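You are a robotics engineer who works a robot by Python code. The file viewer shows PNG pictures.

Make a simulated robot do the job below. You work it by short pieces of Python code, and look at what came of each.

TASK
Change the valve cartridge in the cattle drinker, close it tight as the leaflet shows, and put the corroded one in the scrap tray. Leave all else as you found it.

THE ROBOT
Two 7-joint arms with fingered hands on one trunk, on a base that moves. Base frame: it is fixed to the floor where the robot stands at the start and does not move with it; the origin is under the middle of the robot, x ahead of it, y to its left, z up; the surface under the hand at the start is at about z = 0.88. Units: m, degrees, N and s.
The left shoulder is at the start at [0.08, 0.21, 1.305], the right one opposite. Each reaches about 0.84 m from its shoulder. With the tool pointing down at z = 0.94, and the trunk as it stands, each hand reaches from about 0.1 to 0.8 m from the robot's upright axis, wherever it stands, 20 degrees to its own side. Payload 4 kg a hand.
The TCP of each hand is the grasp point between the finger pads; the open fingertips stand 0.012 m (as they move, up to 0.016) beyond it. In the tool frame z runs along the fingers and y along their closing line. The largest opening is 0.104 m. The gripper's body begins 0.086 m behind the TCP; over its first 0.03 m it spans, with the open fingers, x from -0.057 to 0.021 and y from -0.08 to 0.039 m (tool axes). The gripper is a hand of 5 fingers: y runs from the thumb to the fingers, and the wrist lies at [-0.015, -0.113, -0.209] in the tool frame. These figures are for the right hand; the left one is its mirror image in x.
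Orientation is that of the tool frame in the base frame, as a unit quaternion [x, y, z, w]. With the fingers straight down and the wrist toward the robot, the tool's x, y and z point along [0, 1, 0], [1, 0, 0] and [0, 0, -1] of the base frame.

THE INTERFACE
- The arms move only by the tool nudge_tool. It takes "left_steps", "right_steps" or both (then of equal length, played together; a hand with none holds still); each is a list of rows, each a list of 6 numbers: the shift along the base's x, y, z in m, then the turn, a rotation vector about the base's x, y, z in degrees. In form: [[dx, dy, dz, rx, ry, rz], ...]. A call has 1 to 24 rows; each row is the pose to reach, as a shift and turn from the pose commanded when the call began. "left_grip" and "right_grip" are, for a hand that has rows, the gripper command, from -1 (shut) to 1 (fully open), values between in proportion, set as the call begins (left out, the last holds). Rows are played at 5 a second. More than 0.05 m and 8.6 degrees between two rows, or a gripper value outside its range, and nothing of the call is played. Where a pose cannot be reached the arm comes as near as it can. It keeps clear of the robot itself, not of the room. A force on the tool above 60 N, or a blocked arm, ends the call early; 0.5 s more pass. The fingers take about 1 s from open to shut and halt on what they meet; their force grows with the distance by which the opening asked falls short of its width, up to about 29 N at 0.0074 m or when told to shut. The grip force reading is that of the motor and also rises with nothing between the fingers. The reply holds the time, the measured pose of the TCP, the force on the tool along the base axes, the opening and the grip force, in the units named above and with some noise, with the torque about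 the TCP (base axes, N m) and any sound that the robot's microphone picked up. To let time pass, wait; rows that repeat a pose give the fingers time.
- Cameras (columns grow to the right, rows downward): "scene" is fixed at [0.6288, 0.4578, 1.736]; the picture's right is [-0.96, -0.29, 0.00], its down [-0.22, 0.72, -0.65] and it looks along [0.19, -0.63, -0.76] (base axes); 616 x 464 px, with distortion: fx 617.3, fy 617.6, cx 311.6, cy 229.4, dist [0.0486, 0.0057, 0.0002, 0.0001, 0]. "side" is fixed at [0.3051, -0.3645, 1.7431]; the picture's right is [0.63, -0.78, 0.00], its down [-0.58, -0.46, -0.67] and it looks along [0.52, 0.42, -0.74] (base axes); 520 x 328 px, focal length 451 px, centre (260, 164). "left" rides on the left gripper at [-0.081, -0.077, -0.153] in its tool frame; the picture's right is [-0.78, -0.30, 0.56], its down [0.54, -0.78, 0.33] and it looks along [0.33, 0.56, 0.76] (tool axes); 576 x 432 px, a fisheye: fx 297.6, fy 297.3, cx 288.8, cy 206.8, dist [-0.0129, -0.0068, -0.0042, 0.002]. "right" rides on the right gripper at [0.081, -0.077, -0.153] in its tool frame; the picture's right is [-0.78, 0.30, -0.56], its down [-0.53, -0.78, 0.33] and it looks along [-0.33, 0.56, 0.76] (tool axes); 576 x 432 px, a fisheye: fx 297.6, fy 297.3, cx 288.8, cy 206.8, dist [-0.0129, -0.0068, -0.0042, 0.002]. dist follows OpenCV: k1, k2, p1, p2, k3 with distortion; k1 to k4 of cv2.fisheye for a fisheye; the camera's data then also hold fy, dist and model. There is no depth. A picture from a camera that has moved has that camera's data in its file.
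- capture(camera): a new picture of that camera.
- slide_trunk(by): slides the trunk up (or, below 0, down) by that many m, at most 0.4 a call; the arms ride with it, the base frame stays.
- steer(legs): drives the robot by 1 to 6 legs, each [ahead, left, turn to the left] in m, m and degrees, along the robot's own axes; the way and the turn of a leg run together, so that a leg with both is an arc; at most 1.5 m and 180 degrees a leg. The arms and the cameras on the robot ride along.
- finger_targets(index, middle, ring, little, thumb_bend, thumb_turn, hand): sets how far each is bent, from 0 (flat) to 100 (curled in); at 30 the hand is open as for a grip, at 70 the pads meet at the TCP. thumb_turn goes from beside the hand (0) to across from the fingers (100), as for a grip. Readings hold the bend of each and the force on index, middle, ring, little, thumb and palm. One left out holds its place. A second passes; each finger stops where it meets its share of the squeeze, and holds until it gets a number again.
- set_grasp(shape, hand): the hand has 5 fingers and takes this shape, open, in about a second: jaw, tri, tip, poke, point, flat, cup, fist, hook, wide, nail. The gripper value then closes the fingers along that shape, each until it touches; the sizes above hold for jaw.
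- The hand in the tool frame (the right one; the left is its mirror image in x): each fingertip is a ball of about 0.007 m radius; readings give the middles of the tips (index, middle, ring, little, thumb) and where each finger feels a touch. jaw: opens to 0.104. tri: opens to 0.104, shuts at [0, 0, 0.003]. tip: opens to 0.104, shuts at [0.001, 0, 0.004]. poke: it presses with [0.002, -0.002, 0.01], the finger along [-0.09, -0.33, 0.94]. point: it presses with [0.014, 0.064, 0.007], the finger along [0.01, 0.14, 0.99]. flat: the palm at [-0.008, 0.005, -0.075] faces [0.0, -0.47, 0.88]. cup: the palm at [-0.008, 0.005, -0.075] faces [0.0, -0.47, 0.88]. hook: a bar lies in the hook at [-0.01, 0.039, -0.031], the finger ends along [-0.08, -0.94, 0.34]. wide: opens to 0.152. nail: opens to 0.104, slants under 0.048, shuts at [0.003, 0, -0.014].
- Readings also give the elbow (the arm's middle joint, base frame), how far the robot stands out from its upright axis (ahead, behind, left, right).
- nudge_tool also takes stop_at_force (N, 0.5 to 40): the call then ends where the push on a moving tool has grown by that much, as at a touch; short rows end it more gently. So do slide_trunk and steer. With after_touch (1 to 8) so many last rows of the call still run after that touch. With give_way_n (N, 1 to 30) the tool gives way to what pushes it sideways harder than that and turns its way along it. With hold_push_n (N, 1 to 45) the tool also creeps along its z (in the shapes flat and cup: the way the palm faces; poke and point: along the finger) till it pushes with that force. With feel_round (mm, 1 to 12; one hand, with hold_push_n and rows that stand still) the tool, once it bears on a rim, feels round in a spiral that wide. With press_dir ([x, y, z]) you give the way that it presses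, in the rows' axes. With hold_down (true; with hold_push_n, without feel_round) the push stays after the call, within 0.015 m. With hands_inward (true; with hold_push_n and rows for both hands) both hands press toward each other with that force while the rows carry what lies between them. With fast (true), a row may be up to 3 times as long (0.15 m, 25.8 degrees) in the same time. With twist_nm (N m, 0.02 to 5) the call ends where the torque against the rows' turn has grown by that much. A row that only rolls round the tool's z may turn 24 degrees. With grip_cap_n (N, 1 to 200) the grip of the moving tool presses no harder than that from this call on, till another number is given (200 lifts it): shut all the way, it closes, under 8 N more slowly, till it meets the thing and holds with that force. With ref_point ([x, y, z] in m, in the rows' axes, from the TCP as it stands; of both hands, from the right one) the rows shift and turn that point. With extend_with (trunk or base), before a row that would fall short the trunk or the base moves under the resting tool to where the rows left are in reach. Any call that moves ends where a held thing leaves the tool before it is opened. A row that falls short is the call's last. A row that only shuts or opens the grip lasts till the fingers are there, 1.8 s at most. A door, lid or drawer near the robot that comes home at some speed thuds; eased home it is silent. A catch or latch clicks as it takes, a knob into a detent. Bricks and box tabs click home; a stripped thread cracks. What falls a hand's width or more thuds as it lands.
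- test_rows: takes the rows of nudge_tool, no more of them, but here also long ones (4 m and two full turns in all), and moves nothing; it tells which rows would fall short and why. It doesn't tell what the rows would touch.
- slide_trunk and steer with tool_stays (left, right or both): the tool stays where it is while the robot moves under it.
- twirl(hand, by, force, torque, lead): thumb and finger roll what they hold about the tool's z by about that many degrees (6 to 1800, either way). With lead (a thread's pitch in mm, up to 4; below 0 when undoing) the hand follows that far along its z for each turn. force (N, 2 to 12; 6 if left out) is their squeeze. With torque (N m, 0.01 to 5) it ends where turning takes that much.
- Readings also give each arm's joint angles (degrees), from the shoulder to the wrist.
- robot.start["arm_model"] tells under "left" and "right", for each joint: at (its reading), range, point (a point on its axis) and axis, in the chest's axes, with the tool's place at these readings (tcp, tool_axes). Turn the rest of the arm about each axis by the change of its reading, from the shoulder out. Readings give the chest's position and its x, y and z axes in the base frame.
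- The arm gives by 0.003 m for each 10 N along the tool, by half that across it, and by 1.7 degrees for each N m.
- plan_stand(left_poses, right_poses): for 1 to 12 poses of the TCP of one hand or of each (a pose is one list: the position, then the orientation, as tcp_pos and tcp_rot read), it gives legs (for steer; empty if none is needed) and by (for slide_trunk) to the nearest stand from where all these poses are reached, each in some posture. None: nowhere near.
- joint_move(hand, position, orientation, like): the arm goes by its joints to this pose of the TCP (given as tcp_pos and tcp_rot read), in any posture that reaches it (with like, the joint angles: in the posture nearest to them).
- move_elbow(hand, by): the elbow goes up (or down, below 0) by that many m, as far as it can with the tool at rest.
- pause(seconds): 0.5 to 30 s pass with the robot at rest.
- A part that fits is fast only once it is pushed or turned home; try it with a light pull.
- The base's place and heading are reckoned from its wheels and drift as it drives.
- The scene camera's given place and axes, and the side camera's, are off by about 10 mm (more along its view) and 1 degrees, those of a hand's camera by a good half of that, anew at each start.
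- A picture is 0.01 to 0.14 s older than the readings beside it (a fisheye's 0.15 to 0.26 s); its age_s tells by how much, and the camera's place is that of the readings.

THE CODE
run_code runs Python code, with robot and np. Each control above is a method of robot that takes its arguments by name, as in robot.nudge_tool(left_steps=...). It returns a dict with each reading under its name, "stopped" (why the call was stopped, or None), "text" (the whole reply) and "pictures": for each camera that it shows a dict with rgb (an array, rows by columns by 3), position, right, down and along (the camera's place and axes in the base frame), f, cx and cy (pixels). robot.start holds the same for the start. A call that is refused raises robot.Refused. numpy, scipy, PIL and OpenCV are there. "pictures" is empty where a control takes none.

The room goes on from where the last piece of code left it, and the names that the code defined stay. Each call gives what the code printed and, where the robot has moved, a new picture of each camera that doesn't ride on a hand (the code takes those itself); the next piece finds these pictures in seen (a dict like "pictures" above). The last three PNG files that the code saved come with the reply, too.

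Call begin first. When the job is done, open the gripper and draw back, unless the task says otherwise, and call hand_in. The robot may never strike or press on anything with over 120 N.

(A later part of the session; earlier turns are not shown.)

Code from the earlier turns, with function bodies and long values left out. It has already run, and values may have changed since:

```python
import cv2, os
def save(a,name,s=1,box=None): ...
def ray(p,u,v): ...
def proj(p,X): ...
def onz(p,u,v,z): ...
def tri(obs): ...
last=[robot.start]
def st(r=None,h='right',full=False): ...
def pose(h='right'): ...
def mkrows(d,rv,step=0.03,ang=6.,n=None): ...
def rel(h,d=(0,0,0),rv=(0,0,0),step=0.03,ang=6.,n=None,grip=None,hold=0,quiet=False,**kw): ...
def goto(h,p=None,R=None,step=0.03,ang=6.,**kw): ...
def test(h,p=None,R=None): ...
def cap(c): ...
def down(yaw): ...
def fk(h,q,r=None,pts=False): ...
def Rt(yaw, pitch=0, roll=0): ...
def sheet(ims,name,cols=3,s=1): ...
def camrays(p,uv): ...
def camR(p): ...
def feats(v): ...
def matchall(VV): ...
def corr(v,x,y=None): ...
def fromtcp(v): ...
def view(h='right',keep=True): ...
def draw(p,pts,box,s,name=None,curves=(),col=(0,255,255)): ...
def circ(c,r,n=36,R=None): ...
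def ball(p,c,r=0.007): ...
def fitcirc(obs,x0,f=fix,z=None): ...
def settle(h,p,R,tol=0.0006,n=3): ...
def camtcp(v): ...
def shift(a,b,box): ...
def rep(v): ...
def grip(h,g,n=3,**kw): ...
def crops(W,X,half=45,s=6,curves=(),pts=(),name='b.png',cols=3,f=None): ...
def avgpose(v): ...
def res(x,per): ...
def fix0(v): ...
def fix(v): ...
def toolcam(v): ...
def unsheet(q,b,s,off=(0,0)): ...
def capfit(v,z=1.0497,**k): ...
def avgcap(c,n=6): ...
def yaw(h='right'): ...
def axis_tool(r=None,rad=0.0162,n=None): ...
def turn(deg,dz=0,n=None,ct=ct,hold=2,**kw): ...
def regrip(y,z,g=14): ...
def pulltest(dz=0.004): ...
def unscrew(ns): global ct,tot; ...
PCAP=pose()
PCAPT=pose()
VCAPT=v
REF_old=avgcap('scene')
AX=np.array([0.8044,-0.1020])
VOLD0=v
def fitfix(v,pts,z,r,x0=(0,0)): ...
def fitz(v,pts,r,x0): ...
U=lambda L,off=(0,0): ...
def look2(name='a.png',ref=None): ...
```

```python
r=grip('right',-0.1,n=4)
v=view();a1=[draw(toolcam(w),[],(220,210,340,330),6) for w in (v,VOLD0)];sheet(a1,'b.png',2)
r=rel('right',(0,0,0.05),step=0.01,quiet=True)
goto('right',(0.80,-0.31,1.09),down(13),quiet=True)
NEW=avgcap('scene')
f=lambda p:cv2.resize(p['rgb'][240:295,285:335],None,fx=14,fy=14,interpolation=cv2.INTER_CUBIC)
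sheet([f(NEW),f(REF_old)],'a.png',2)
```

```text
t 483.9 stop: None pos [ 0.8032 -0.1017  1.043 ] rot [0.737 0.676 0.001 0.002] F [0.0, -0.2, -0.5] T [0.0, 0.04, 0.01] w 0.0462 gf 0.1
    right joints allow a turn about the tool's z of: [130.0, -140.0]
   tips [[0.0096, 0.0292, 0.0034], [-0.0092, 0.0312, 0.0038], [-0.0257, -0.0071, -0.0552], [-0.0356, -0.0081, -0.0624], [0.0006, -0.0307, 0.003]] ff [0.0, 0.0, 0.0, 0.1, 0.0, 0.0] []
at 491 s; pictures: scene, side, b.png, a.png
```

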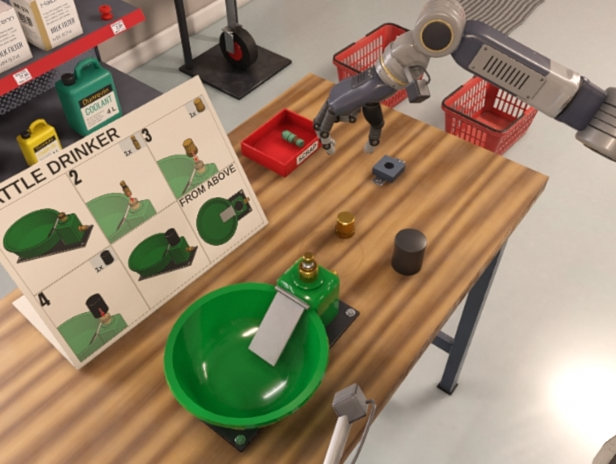

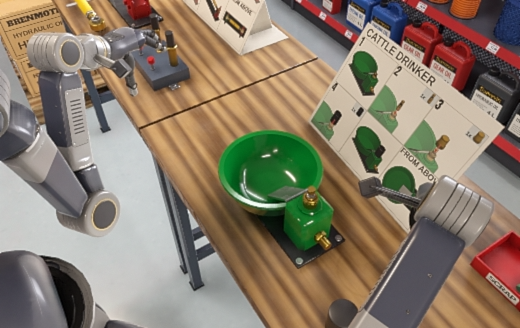

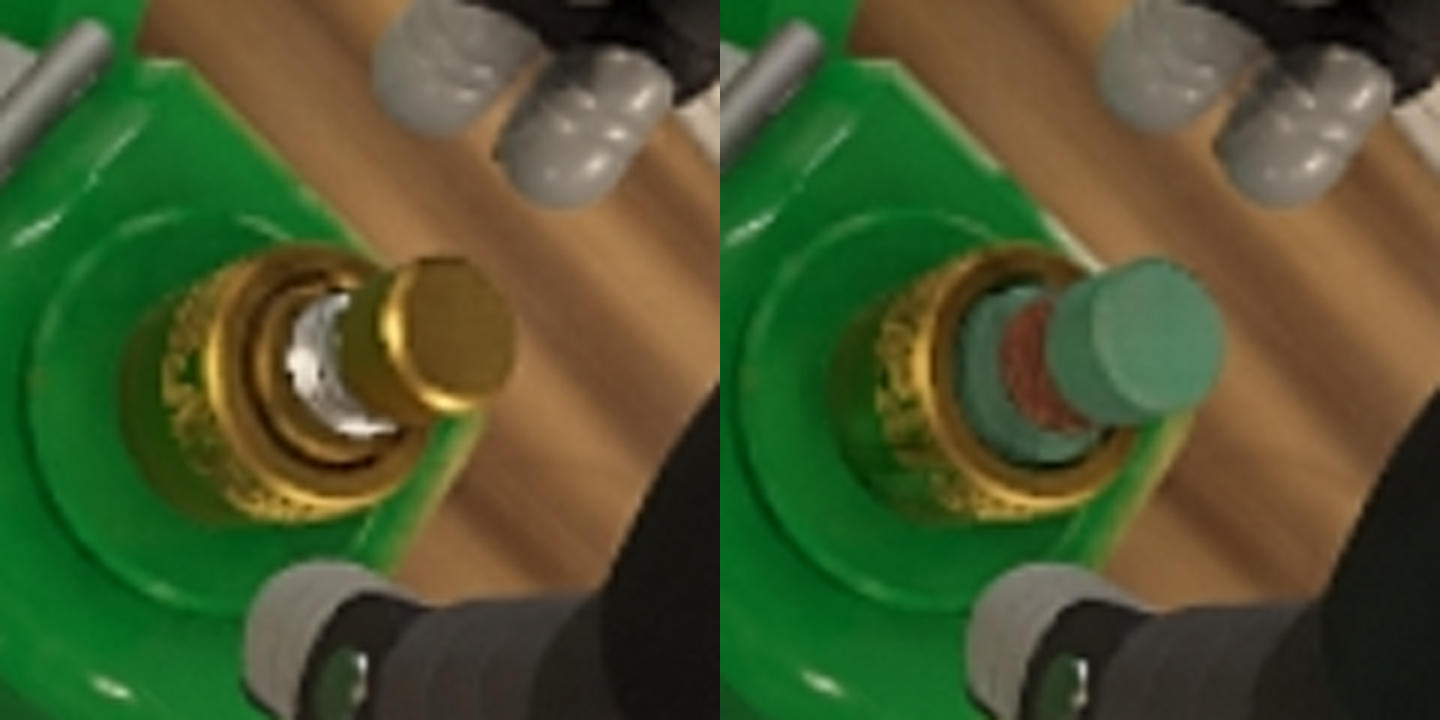

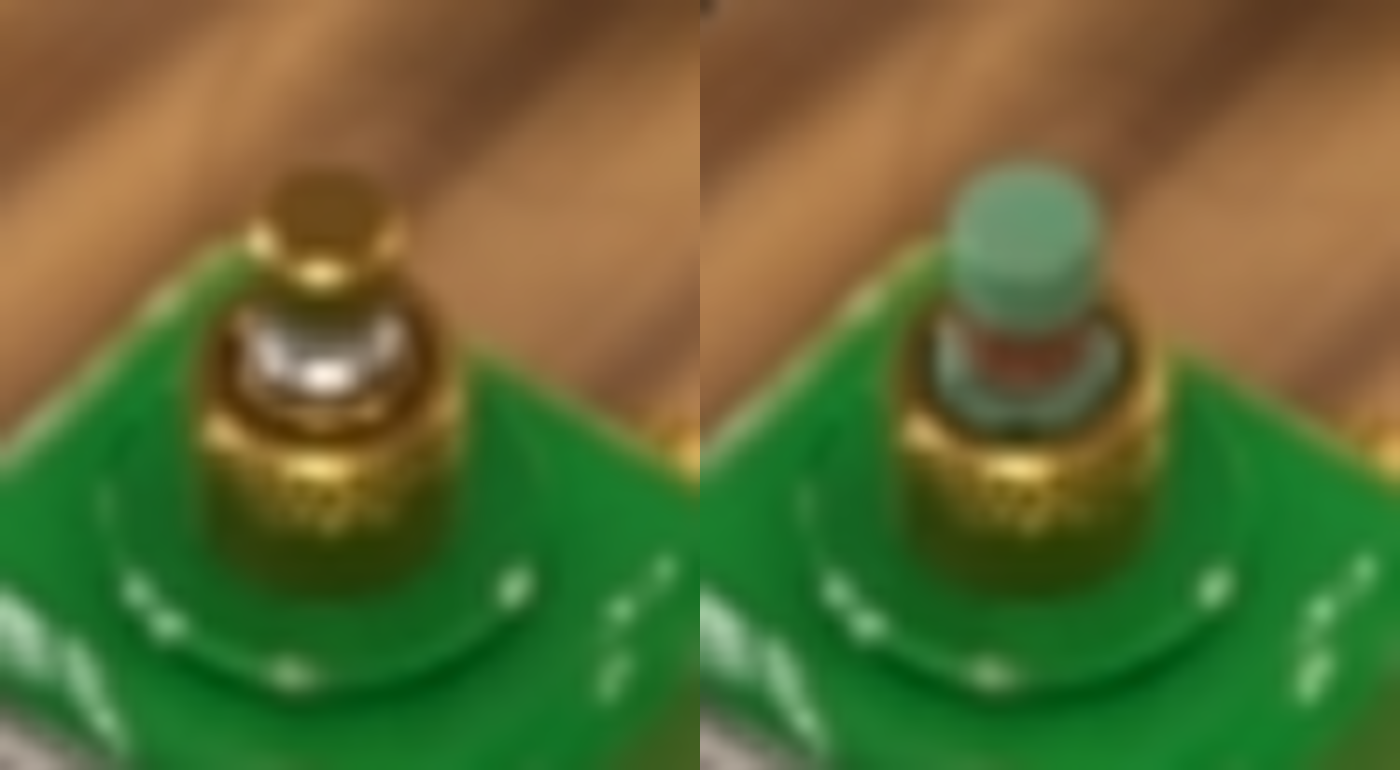

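```python
CX=np.array([0.7997,-0.3090])
r=goto('right',(*CX,0.96),down(13),grip=0.3,step=0.02,quiet=True)
r=goto('right',(*CX,0.9095),down(13),step=0.005,stop_at_force=4,hold=1)
v=view();print(v['tp'],camtcp(v))
sheet([draw(toolcam(w),[(0,0,0)],(220,200,350,330),6,curves=[circ((0,0,-0.0135),0.0162),circ((0,0,0.029),0.018)]) for w in (v,VCAPT)],'a.png',2)
```

```text
t 495.2 stop: None pos [ 0.8016 -0.3071  0.9096] rot [ 0.624  0.782  0.    -0.001] F [0.1, 0.3, -0.9] T [0.01, 0.0, -0.01] w 0.0688 gf 0.0
    right joints allow a turn about the tool's z of: [140.0, -50.0]
[ 0.8015 -0.307   0.9098] [ 0.8014 -0.3078  0.9095]
at 496 s; pictures: scene, side, a.png
```

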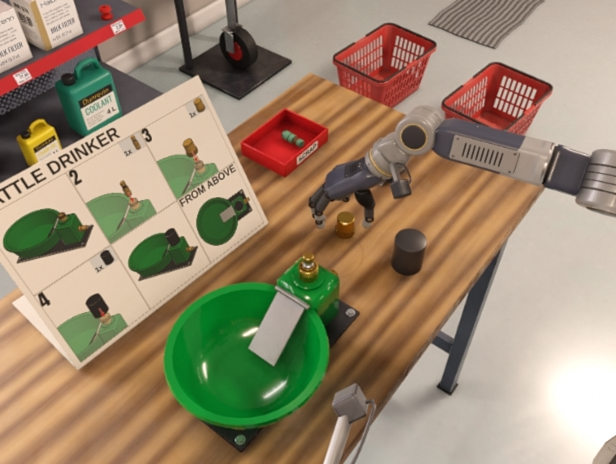

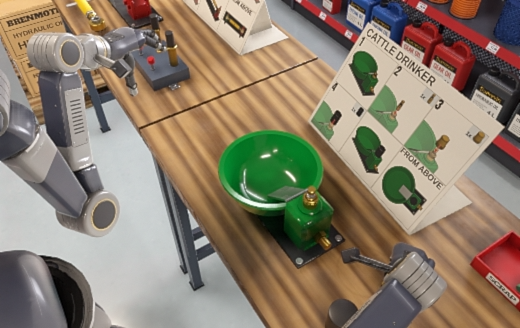

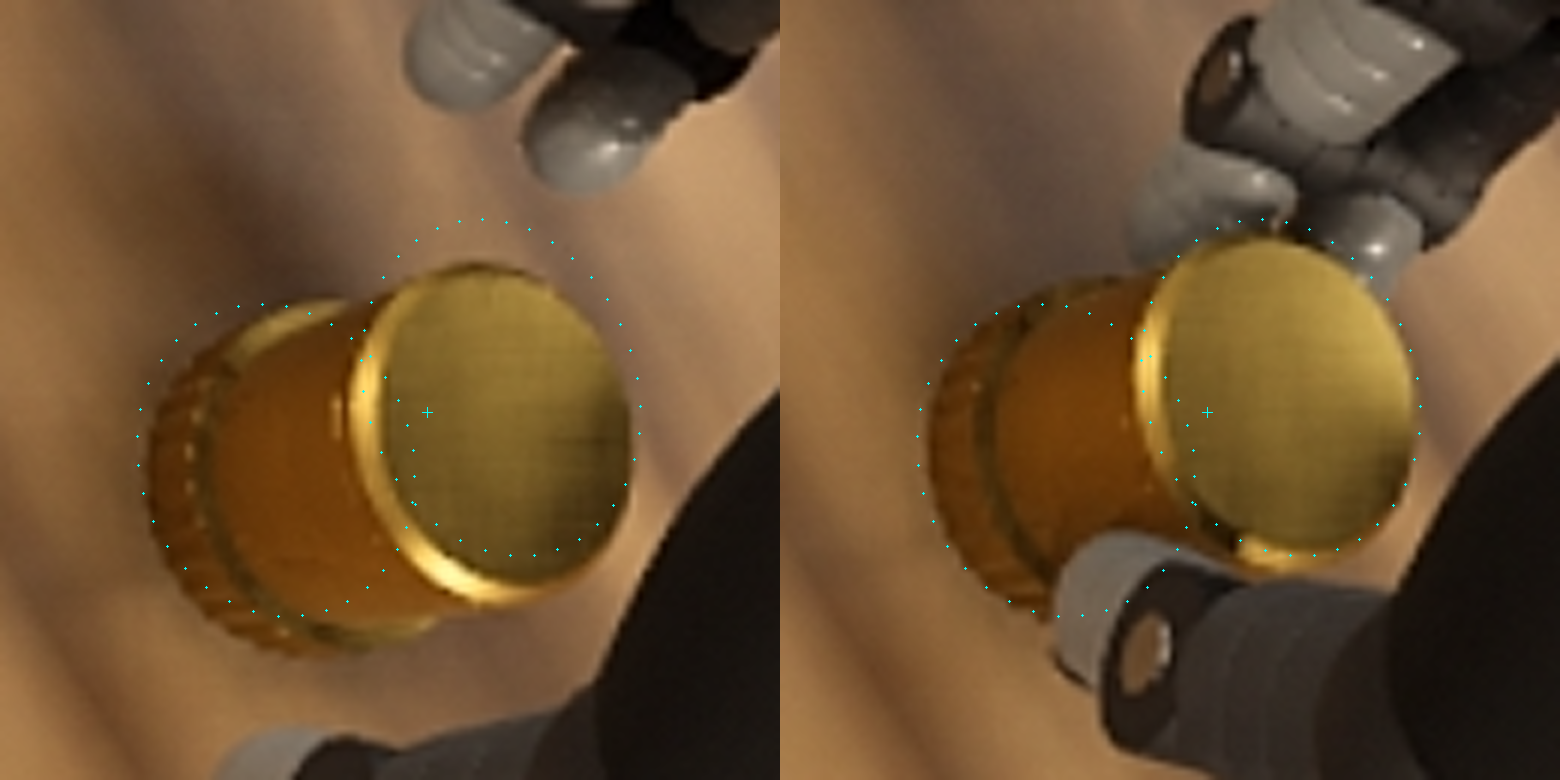

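```python
pts=[unsheet(q,(220,200),6) for q in [(480,262),(630,430),(505,603),(350,410),(590,315),(410,550)]]
c,e=fitfix(v,pts,-0.0135,0.0162);print(c,e)
d=pose()[1].apply([c[0]/1000,c[1]/1000-0.0005,0]);print(d)
r=rel('right',(d[0],d[1],-0.001),n=2,hold=2)
v=view();ims=[draw(toolcam(v),[(0,0,0)],(220,200,350,330),6,curves=[circ((0,0,-0.0145),0.0162),circ((0,0,0.028),0.018)])]
r=grip('right',-1,n=6,grip_cap_n=14)
v=view();ims.append(draw(toolcam(v),[(0,0,0)],(220,200,350,330),6,curves=[circ((0,0,-0.0145),0.0162),circ((0,0,0.028),0.018)]))
print(axis_tool(),last[0]['right_mean force'],v['tp']);PCAP2=pose()
sheet(ims,'a.png',2)
```

```text
[-0.6023 -4.2515] [-0.3 -0.4  0.3  0.2  0.6 -0.2]
[-0.0045 -0.0016  0.    ]
t 496.6 stop: None pos [ 0.7974 -0.3098  0.9087] rot [ 0.624  0.782 -0.001  0.   ] F [1.1, -1.0, -0.2] T [0.01, -0.01, 0.03] w 0.0688 gf 0.0
    right joints allow a turn about the tool's z of: [140.0, -50.0]
t 500.3 stop: None pos [ 0.7973 -0.3097  0.9086] rot [ 0.624  0.782  0.    -0.001] F [-0.3, 0.4, 1.2] T [0.01, -0.02, 0.02] w 0.025 gf 9.4
    right joints allow a turn about the tool's z of: [140.0, -50.0]
   tips [[0.0085, 0.0174, 0.0042], [-0.0089, 0.0196, 0.0036], [-0.0254, -0.0063, -0.0654], [-0.0364, -0.0065, -0.0701], [0.0, -0.0216, 0.0029]] ff [6.0, 4.4, 0.0, 0.1, 10.0, 0.0] [('right_touch', [[0.0064, 0.0125, 0.0045], [-0.0075, 0.0146, 0.0034], None, None, [-0.0008, -0.0161, 0.0033]])]
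[-0.0024 -0.0004] [-0.21, 0.39, -0.19] [ 0.7973 -0.3097  0.9086]
at 501 s; pictures: scene, side, a.png
```

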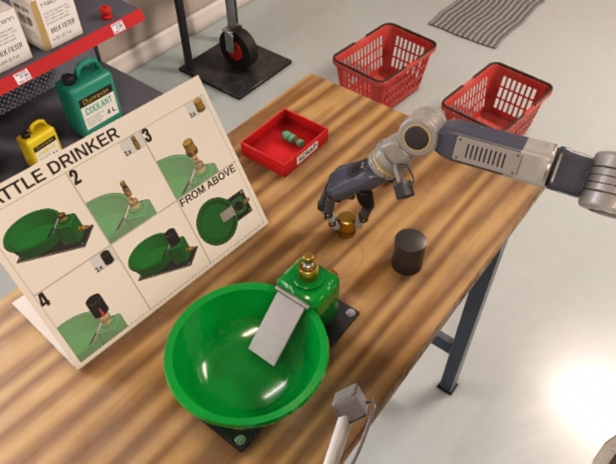

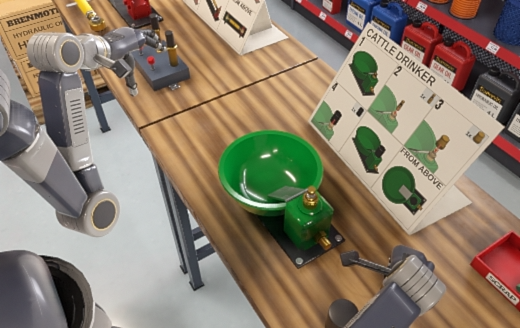

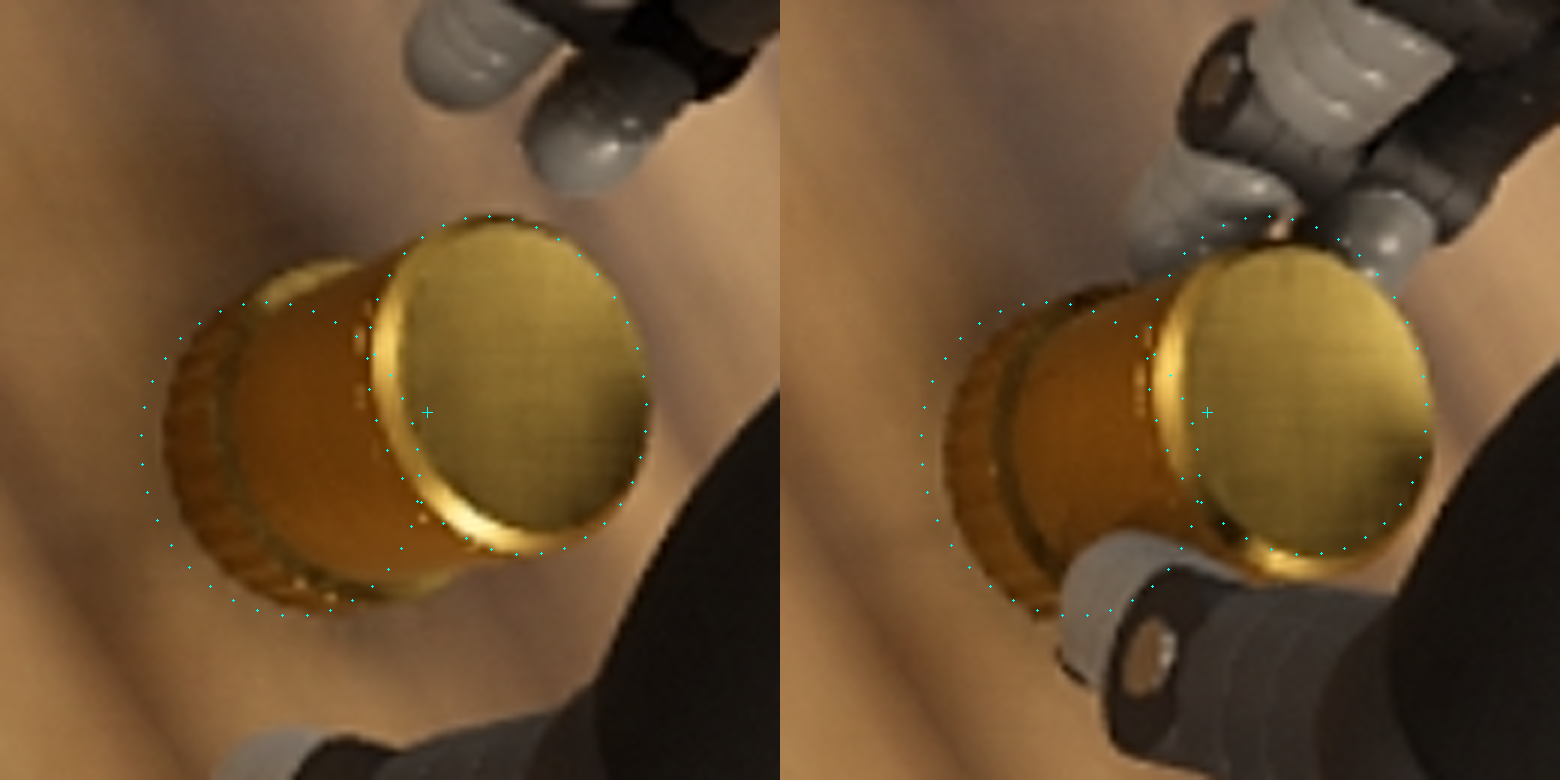

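```python
st();print(last[0]['right_finger forces'])
r=rel('right',(0,0,0.02),step=0.004,hold=1);print(r['right_finger forces'],r['right_touch'])
r=rel('right',(0,0,0.18),step=0.015,quiet=True)
ct=np.array([-0.0015,-0.0012,0]);Y0=45
p=np.r_[AX,1.105]-down(Y0).apply(ct)
goto('right',p,down(Y0),step=0.02,quiet=True)
p[2]=1.087
r=goto('right',p,down(Y0),step=0.005,stop_at_force=3,hold=1);print(r['right_finger forces'],axis_tool())
def look3(name='a.png',curves=()):
    v=view();print(v['tp'],camtcp(v),last[0]['right_mean force'],last[0]['right_ft_torque'])
    a=draw(toolcam(v),[],(200,210,340,330),7,curves=curves)
    sc=avgcap('scene',3);c=cv2.resize(sc['rgb'][211:295,275:345],None,fx=10,fy=10,interpolation=cv2.INTER_CUBIC)
    save(np.hstack([a,c]),name);return v
v=look3()
```

```text
t 500.8 stop: None pos [ 0.7973 -0.3097  0.9086] rot [ 0.624  0.782  0.    -0.001] F [0.5, 0.4, 0.0] T [0.02, -0.01, 0.03] w 0.025 gf 9.8
[6.1, 4.4, 0.0, 0.1, 10.0, 0.0]
t 502.5 stop: None pos [ 0.7958 -0.3102  0.9296] rot [ 0.624  0.782  0.    -0.001] F [-0.1, 0.4, -1.5] T [0.01, 0.02, -0.03] w 0.024 gf 13.5
    right joints allow a turn about the tool's z of: [140.0, -60.0]
[7.4, 5.8, 0.1, 0.0, 13.3, 0.0] [[0.0084, 0.0131, 0.0038], [-0.0081, 0.015, 0.0039], None, None, [-0.0015, -0.016, 0.0025]]
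t 509.1 stop: None pos [ 0.8041 -0.102   1.086 ] rot [0.379 0.925 0.    0.002] F [0.4, -0.1, -0.8] T [0.01, 0.0, 0.0] w 0.0239 gf 14.6
    right joints allow a turn about the tool's z of: [180.0, -80.0]
[6.8, 6.5, 0.0, 0.1, 13.4, 0.1] [-0.0023 -0.0007]
[ 0.8041 -0.1019  1.0861] [ 0.8047 -0.1017  1.0859] [-0.23, -0.06, -1.83] [-0.01, 0.01, 0.04]
at 511 s; pictures: scene, side, a.png
```

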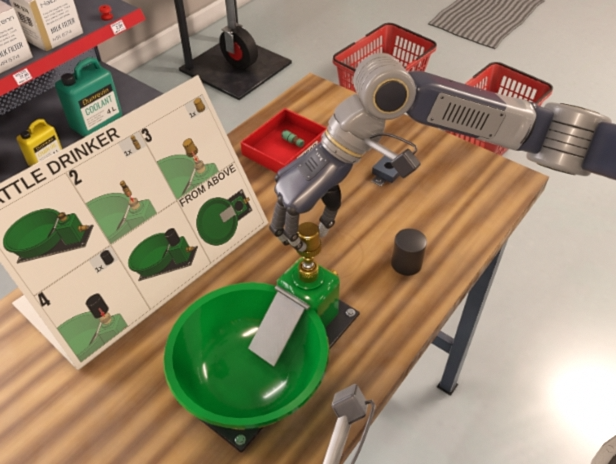

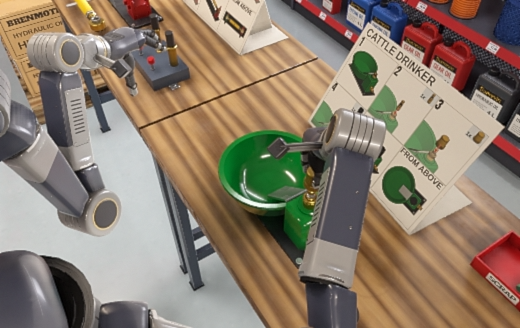

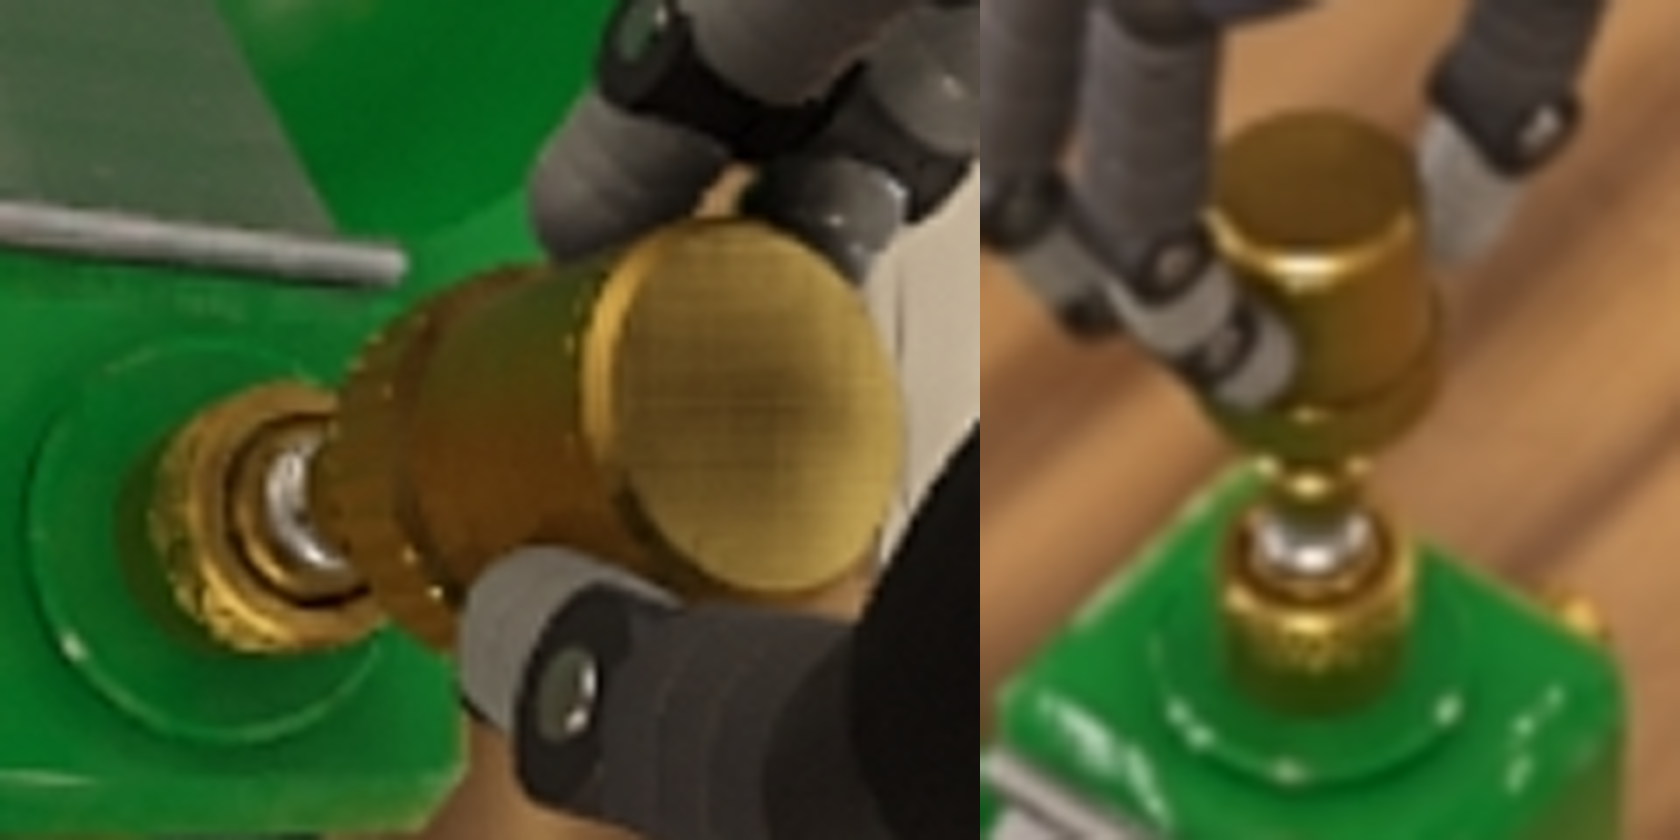

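```python
r=rel('right',(0.0008,0,-0.028),step=0.003,stop_at_force=3,hold=2)
v=view()
zn=v['tp'][2]
v=look3(curves=[circ((-0.0015,-0.0012,-0.0145),0.0162),circ((-0.0015,-0.0012,0.0275),0.018),circ((-0.0015,-0.0012,zn-0.997),0.0245)])
```

```text
t 513.8 stop: None pos [ 0.8055 -0.1009  1.0602] rot [0.379 0.925 0.    0.002] F [0.0, 0.5, -1.0] T [0.0, 0.0, 0.05] w 0.0233 gf 13.6
    right joints allow a turn about the tool's z of: [180.0, -80.0]
[ 0.8055 -0.101   1.0604] [ 0.8073 -0.1005  1.0602] [0.05, -0.3, -1.31] [-0.01, 0.02, 0.01]
at 516 s; pictures: scene, side, a.png
```

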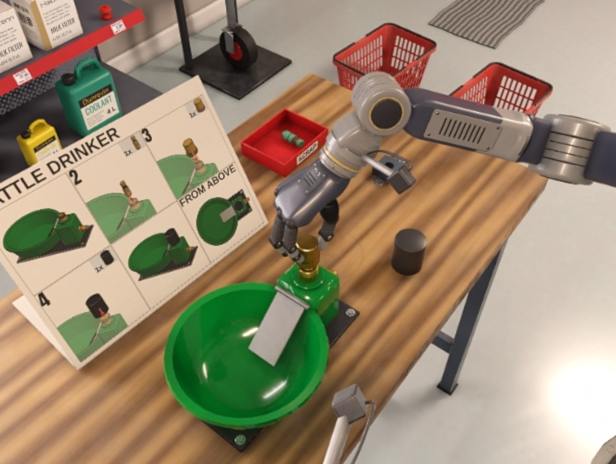

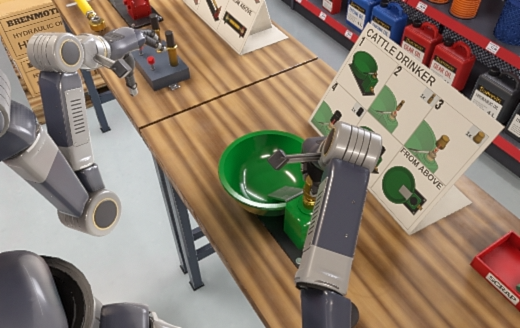

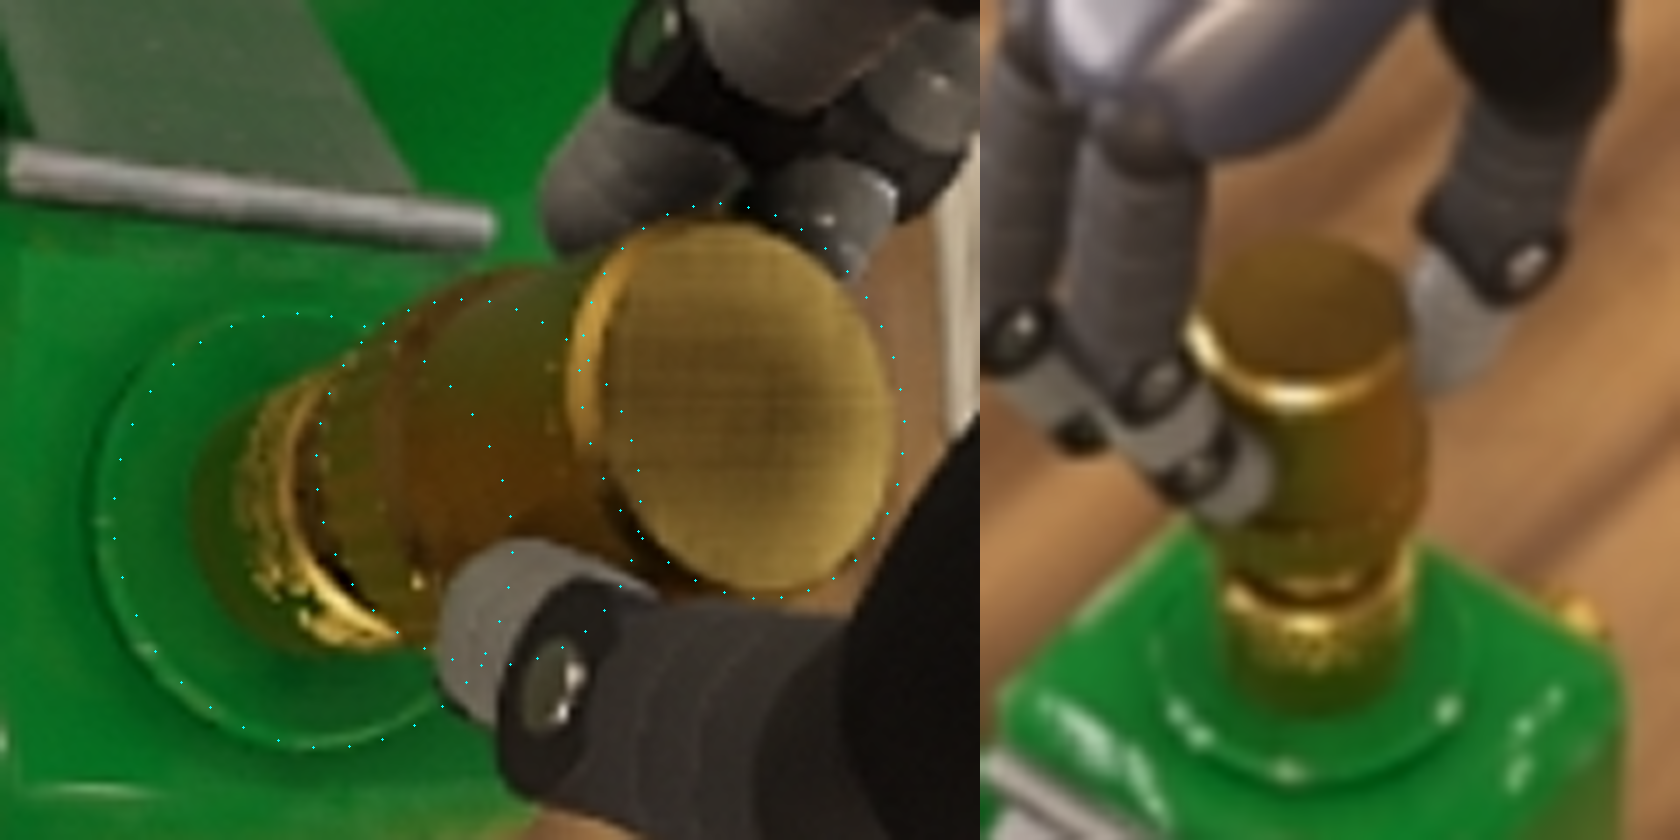

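```python
r=rel('right',(-0.0012,0,-0.002),n=2,hold=1,stop_at_force=3)
r=rel('right',(0,0,-0.021),step=0.001,hold=2,stop_at_force=4)
zn=r['right_tcp_pos'][2]
v=look3(curves=[circ((-0.0015,-0.0012,-0.0145),0.0162),circ((-0.0015,-0.0012,0.0275),0.018),circ((-0.0015,-0.0012,zn-0.997),0.0245)])
print(PCAP[0],PCAPT[0],PCAP2[0])
```

```text
t 517.3 stop: None pos [ 0.8052 -0.1023  1.0566] rot [0.379 0.925 0.001 0.002] F [0.8, -0.3, -1.6] T [0.01, 0.0, 0.02] w 0.0233 gf 13.7
    right joints allow a turn about the tool's z of: [180.0, -90.0]
t 521.5 stop: stopped in row 18 (right hand): the force on the tool changed by as much as was asked; the commanded pose now lies on the row's line, as far along as the tool got pos [ 0.8043 -0.0992  1.0424] rot [0.379 0.925 0.001 0.002] F [-0.9, 2.6, -0.2] T [0.0, -0.03, -0.03] w 0.0223 gf 13.8
    right joints allow a turn about the tool's z of: [180.0, -80.0] | stopped in row 18 (right hand): the force on the tool changed by as much as was asked; the commanded pose now lies on the row's line, as far along as the tool got
[ 0.8044 -0.0995  1.0426] [ 0.8049 -0.0991  1.0427] [-0.94, 2.24, -0.45] [0.02, -0.03, -0.04]
[ 0.8047 -0.1007  1.0446] [ 0.7997 -0.309   0.9094] [ 0.7973 -0.3097  0.9086]
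at 524 s; pictures: scene, side, a.png
```

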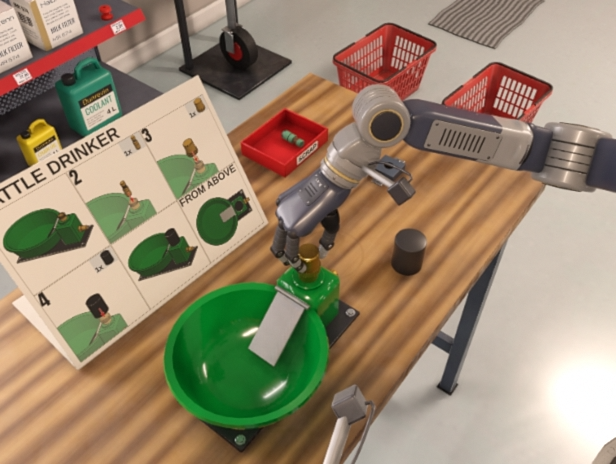

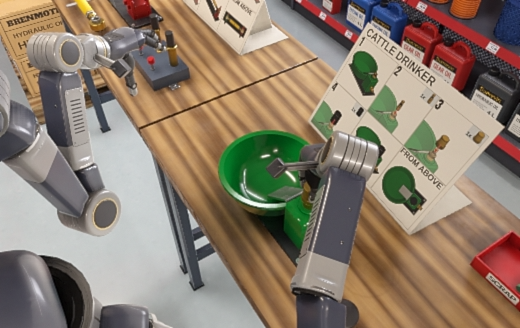

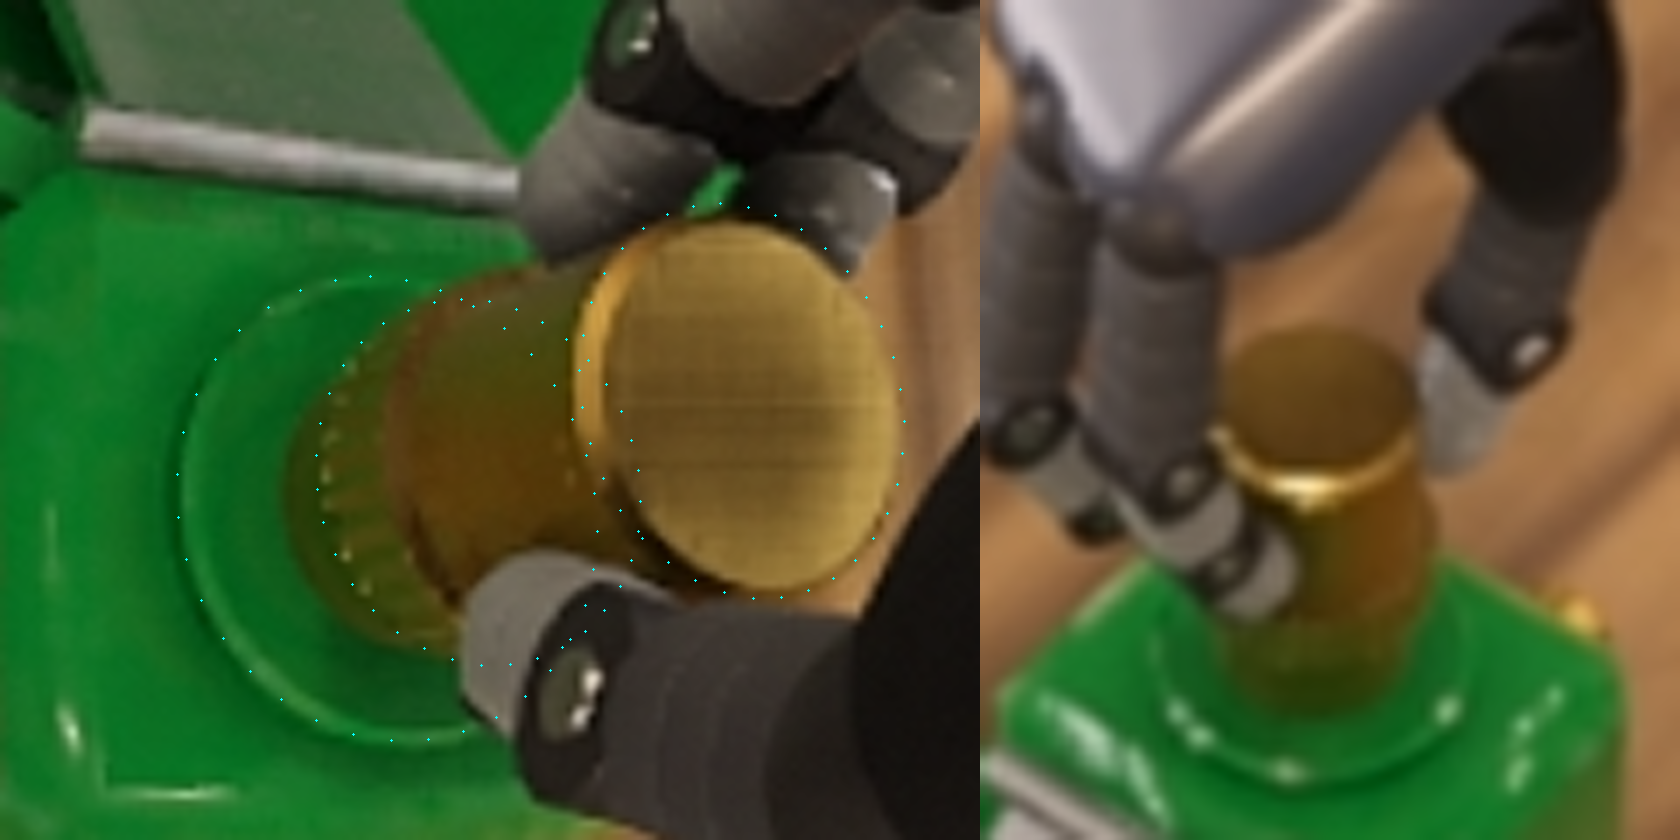

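```python
r=rel('right',(-0.0004,0.001,0),n=1,hold=2)
ct=np.array([-0.0016,-0.001,0]);tin=0
for i in range(3):
    r=turn(-30,ct=ct,n=6,hold_push_n=4,twist_nm=0.25);tin+=30
    if r['stopped']: break
print(r['text'][-400:])
pulltest()
v=look3()
```

```text
t 524.2 stop: None pos [ 0.804  -0.0994  1.0424] rot [0.38  0.925 0.    0.002] F [1.5, 1.2, 0.1] T [0.01, 0.01, -0.05] w 0.0215 gf 14.0
    right joints allow a turn about the tool's z of: [180.0, -90.0]
yaw 15.3 [ 0.8051 -0.0993  1.0415] F [1.43, 1.88, 2.13] T [-0.02, 0.01, 0.06] w 0.0231 ff [8.4, 7.9, 0.0, 0.0, 13.4, 0.0] []
yaw -14.8 [ 0.8062 -0.099   1.0421] F [3.46, 1.57, 2.81] T [-0.07, -0.01, 0.05] w 0.0235 ff [8.7, 7.5, 0.0, 0.0, 13.1, 0.0] []
yaw -44.8 [ 0.8062 -0.101   1.0416] F [3.08, 0.54, 2.22] T [0.02, 0.0, 0.03] w 0.0235 ff [8.8, 7.4, 0.0, 0.1, 13.0, 0.0] []
4, -60.1, 82.1, 12.0, -104.0, 74.8]
right_elbow: [0.515, -0.2277, 1.1341]
right joints allow a turn about the tool's z of: [90.0, -170.0]
trunk travel left (down, up): [-0.681, 0.159]
robot x, y, heading: [0.2957, 0.1176, -20.6]
stands out: [0.608, 0.27, 0.444, 0.311]
chest position: [0.2992, 0.1152, 1.306]
chest axes: [[0.9366, -0.3505, -0.0028], [0.3505, 0.9366, -0.0007], [0.0028, -0.0003, 1.0]]
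   pull: dz 0.0005 stopped stopped in row 6 ( [3.1, 1.7, -1.0] []
[ 0.806  -0.1009  1.0417] [ 0.807  -0.1012  1.0417] [4.0, 1.6, -1.74] [-0.01, -0.02, 0.04]
at 533 s; pictures: scene, side, a.png
```

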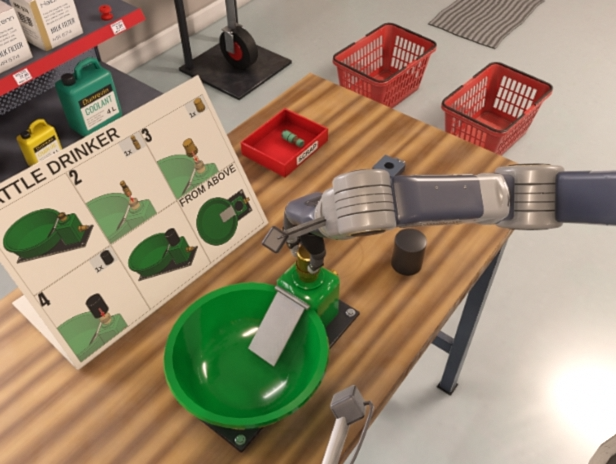

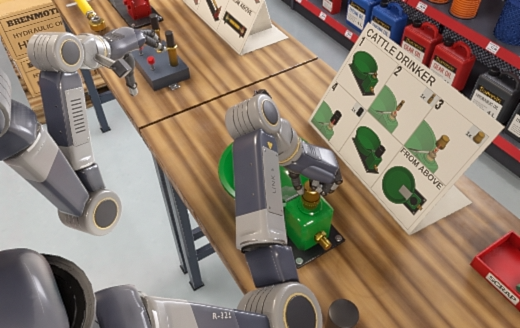

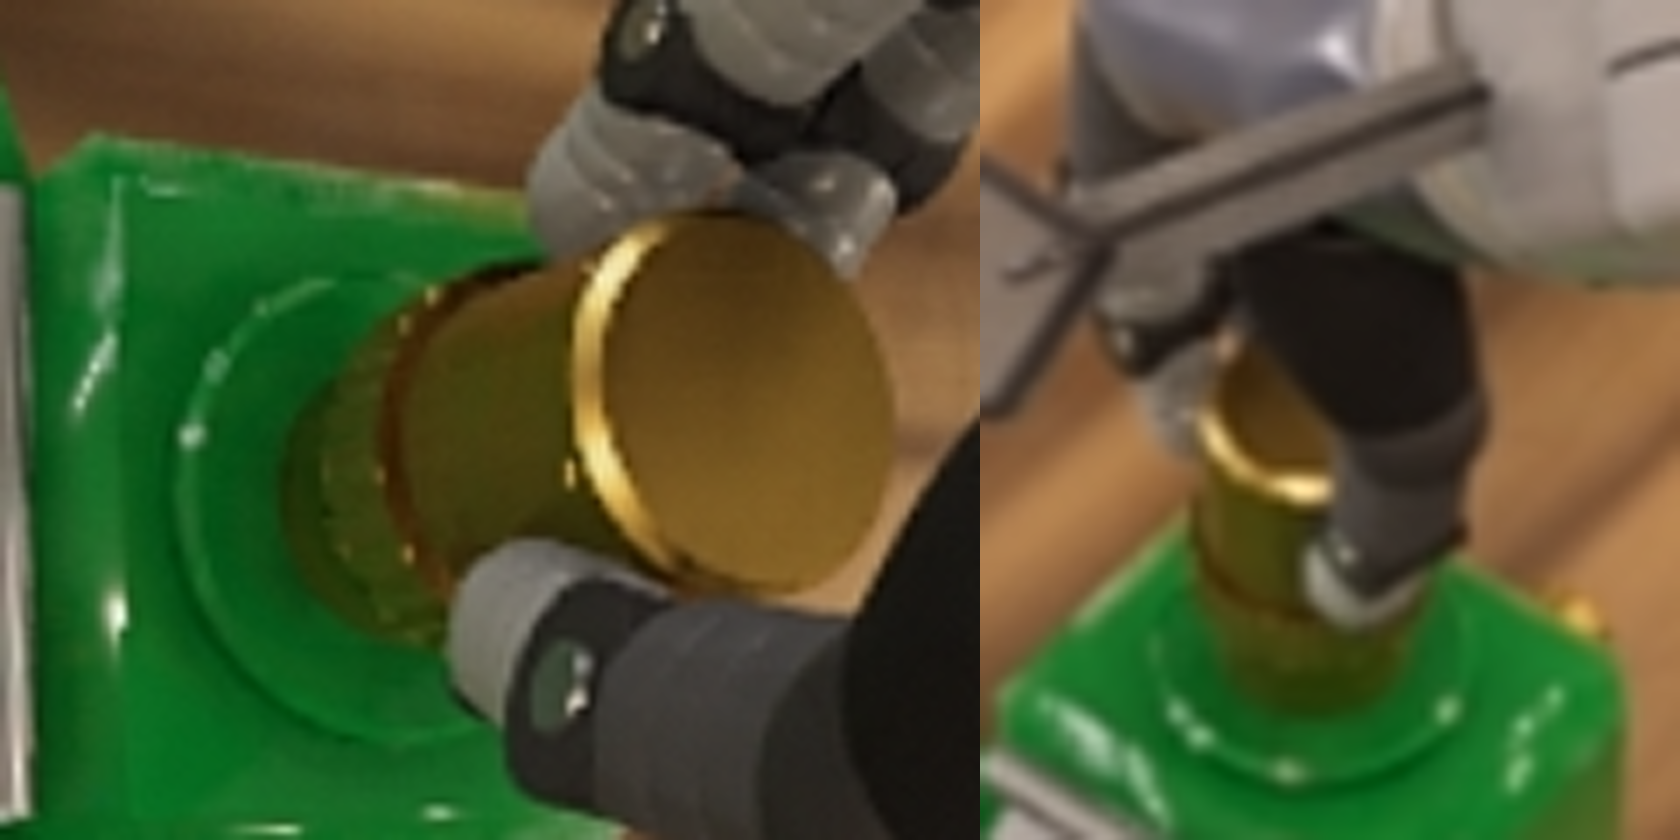

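```python
def screw(ns,tq=0.15):
    global tin,ct
    for k in range(ns):
        ct=regrip(70,1.0420-tin/360*0.0018)*0.7
        y0=yaw()
        r=turn(-115,dz=-0.0007,ct=ct,n=20,twist_nm=tq)
        tin+=y0-yaw();print('   in',round(tin))
        if r['stopped']: return True
    return False
tight=screw(6)
v=look3()
```

```text
regrip [ 0.8037 -0.1009  1.0414] axis in tool [-0.0035  0.0005] F [0.12, 0.58, 0.02] w 0.0245
yaw -45.1 [ 0.8059 -0.1009  1.0413] F [-1.65, -2.03, 0.68] T [-0.01, -0.03, 0.02] w 0.0237 ff [7.6, 7.1, 0.0, 0.0, 13.6, 0.1] []
   in 205
regrip [ 0.8058 -0.1011  1.0413] axis in tool [-0.     -0.0007] F [0.46, 1.17, 0.0] w 0.024
yaw -45.6 [ 0.8059 -0.1025  1.0419] F [2.74, 1.13, 0.36] T [0.0, -0.01, 0.06] w 0.024 ff [9.0, 7.3, 0.0, 0.1, 13.2, 0.1] []
   in 320
regrip [ 0.8044 -0.1029  1.0418] axis in tool [-0.0004  0.0009] F [0.11, 0.4, 0.17] w 0.0263
yaw -45.0 [ 0.8043 -0.1009  1.0386] F [0.58, -1.88, 1.43] T [0.02, -0.01, 0.05] w 0.0259 ff [6.3, 8.4, 0.1, 0.1, 12.3, 0.0] []
   in 435
regrip [ 0.8036 -0.1021  1.0407] axis in tool [0.0001 0.0005] F [0.39, 0.8, 0.39] w 0.0263
yaw -45.3 [ 0.8049 -0.1031  1.0397] F [3.54, 1.14, 1.46] T [-0.04, -0.04, 0.07] w 0.0262 ff [7.0, 7.5, 0.1, 0.0, 12.1, 0.0] []
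   in 551
regrip [ 0.8027 -0.0999  1.0407] axis in tool [-0.0036 -0.0003] F [0.09, 0.79, 0.41] w 0.0239
yaw -45.1 [ 0.8086 -0.1002  1.039 ] F [0.15, -1.17, -0.05] T [-0.03, 0.0, 0.06] w 0.0231 ff [6.1, 8.5, 0.0, 0.1, 13.0, 0.0] []
   in 666
regrip [ 0.8051 -0.1016  1.0365] axis in tool [ 0.0003 -0.0003] F [0.32, 1.4, 0.11] w 0.0248
yaw -45.1 [ 0.8045 -0.1025  1.0372] F [3.0, 2.89, 0.16] T [-0.02, -0.03, 0.04] w 0.0226 ff [9.6, 5.3, 0.0, 0.1, 13.3, 0.0] []
   in 780
[ 0.8045 -0.1025  1.0372] [ 0.8052 -0.1011  1.036 ] [3.88, 3.91, 0.46] [0.0, -0.09, 0.04]
at 612 s; pictures: scene, side, a.png
```

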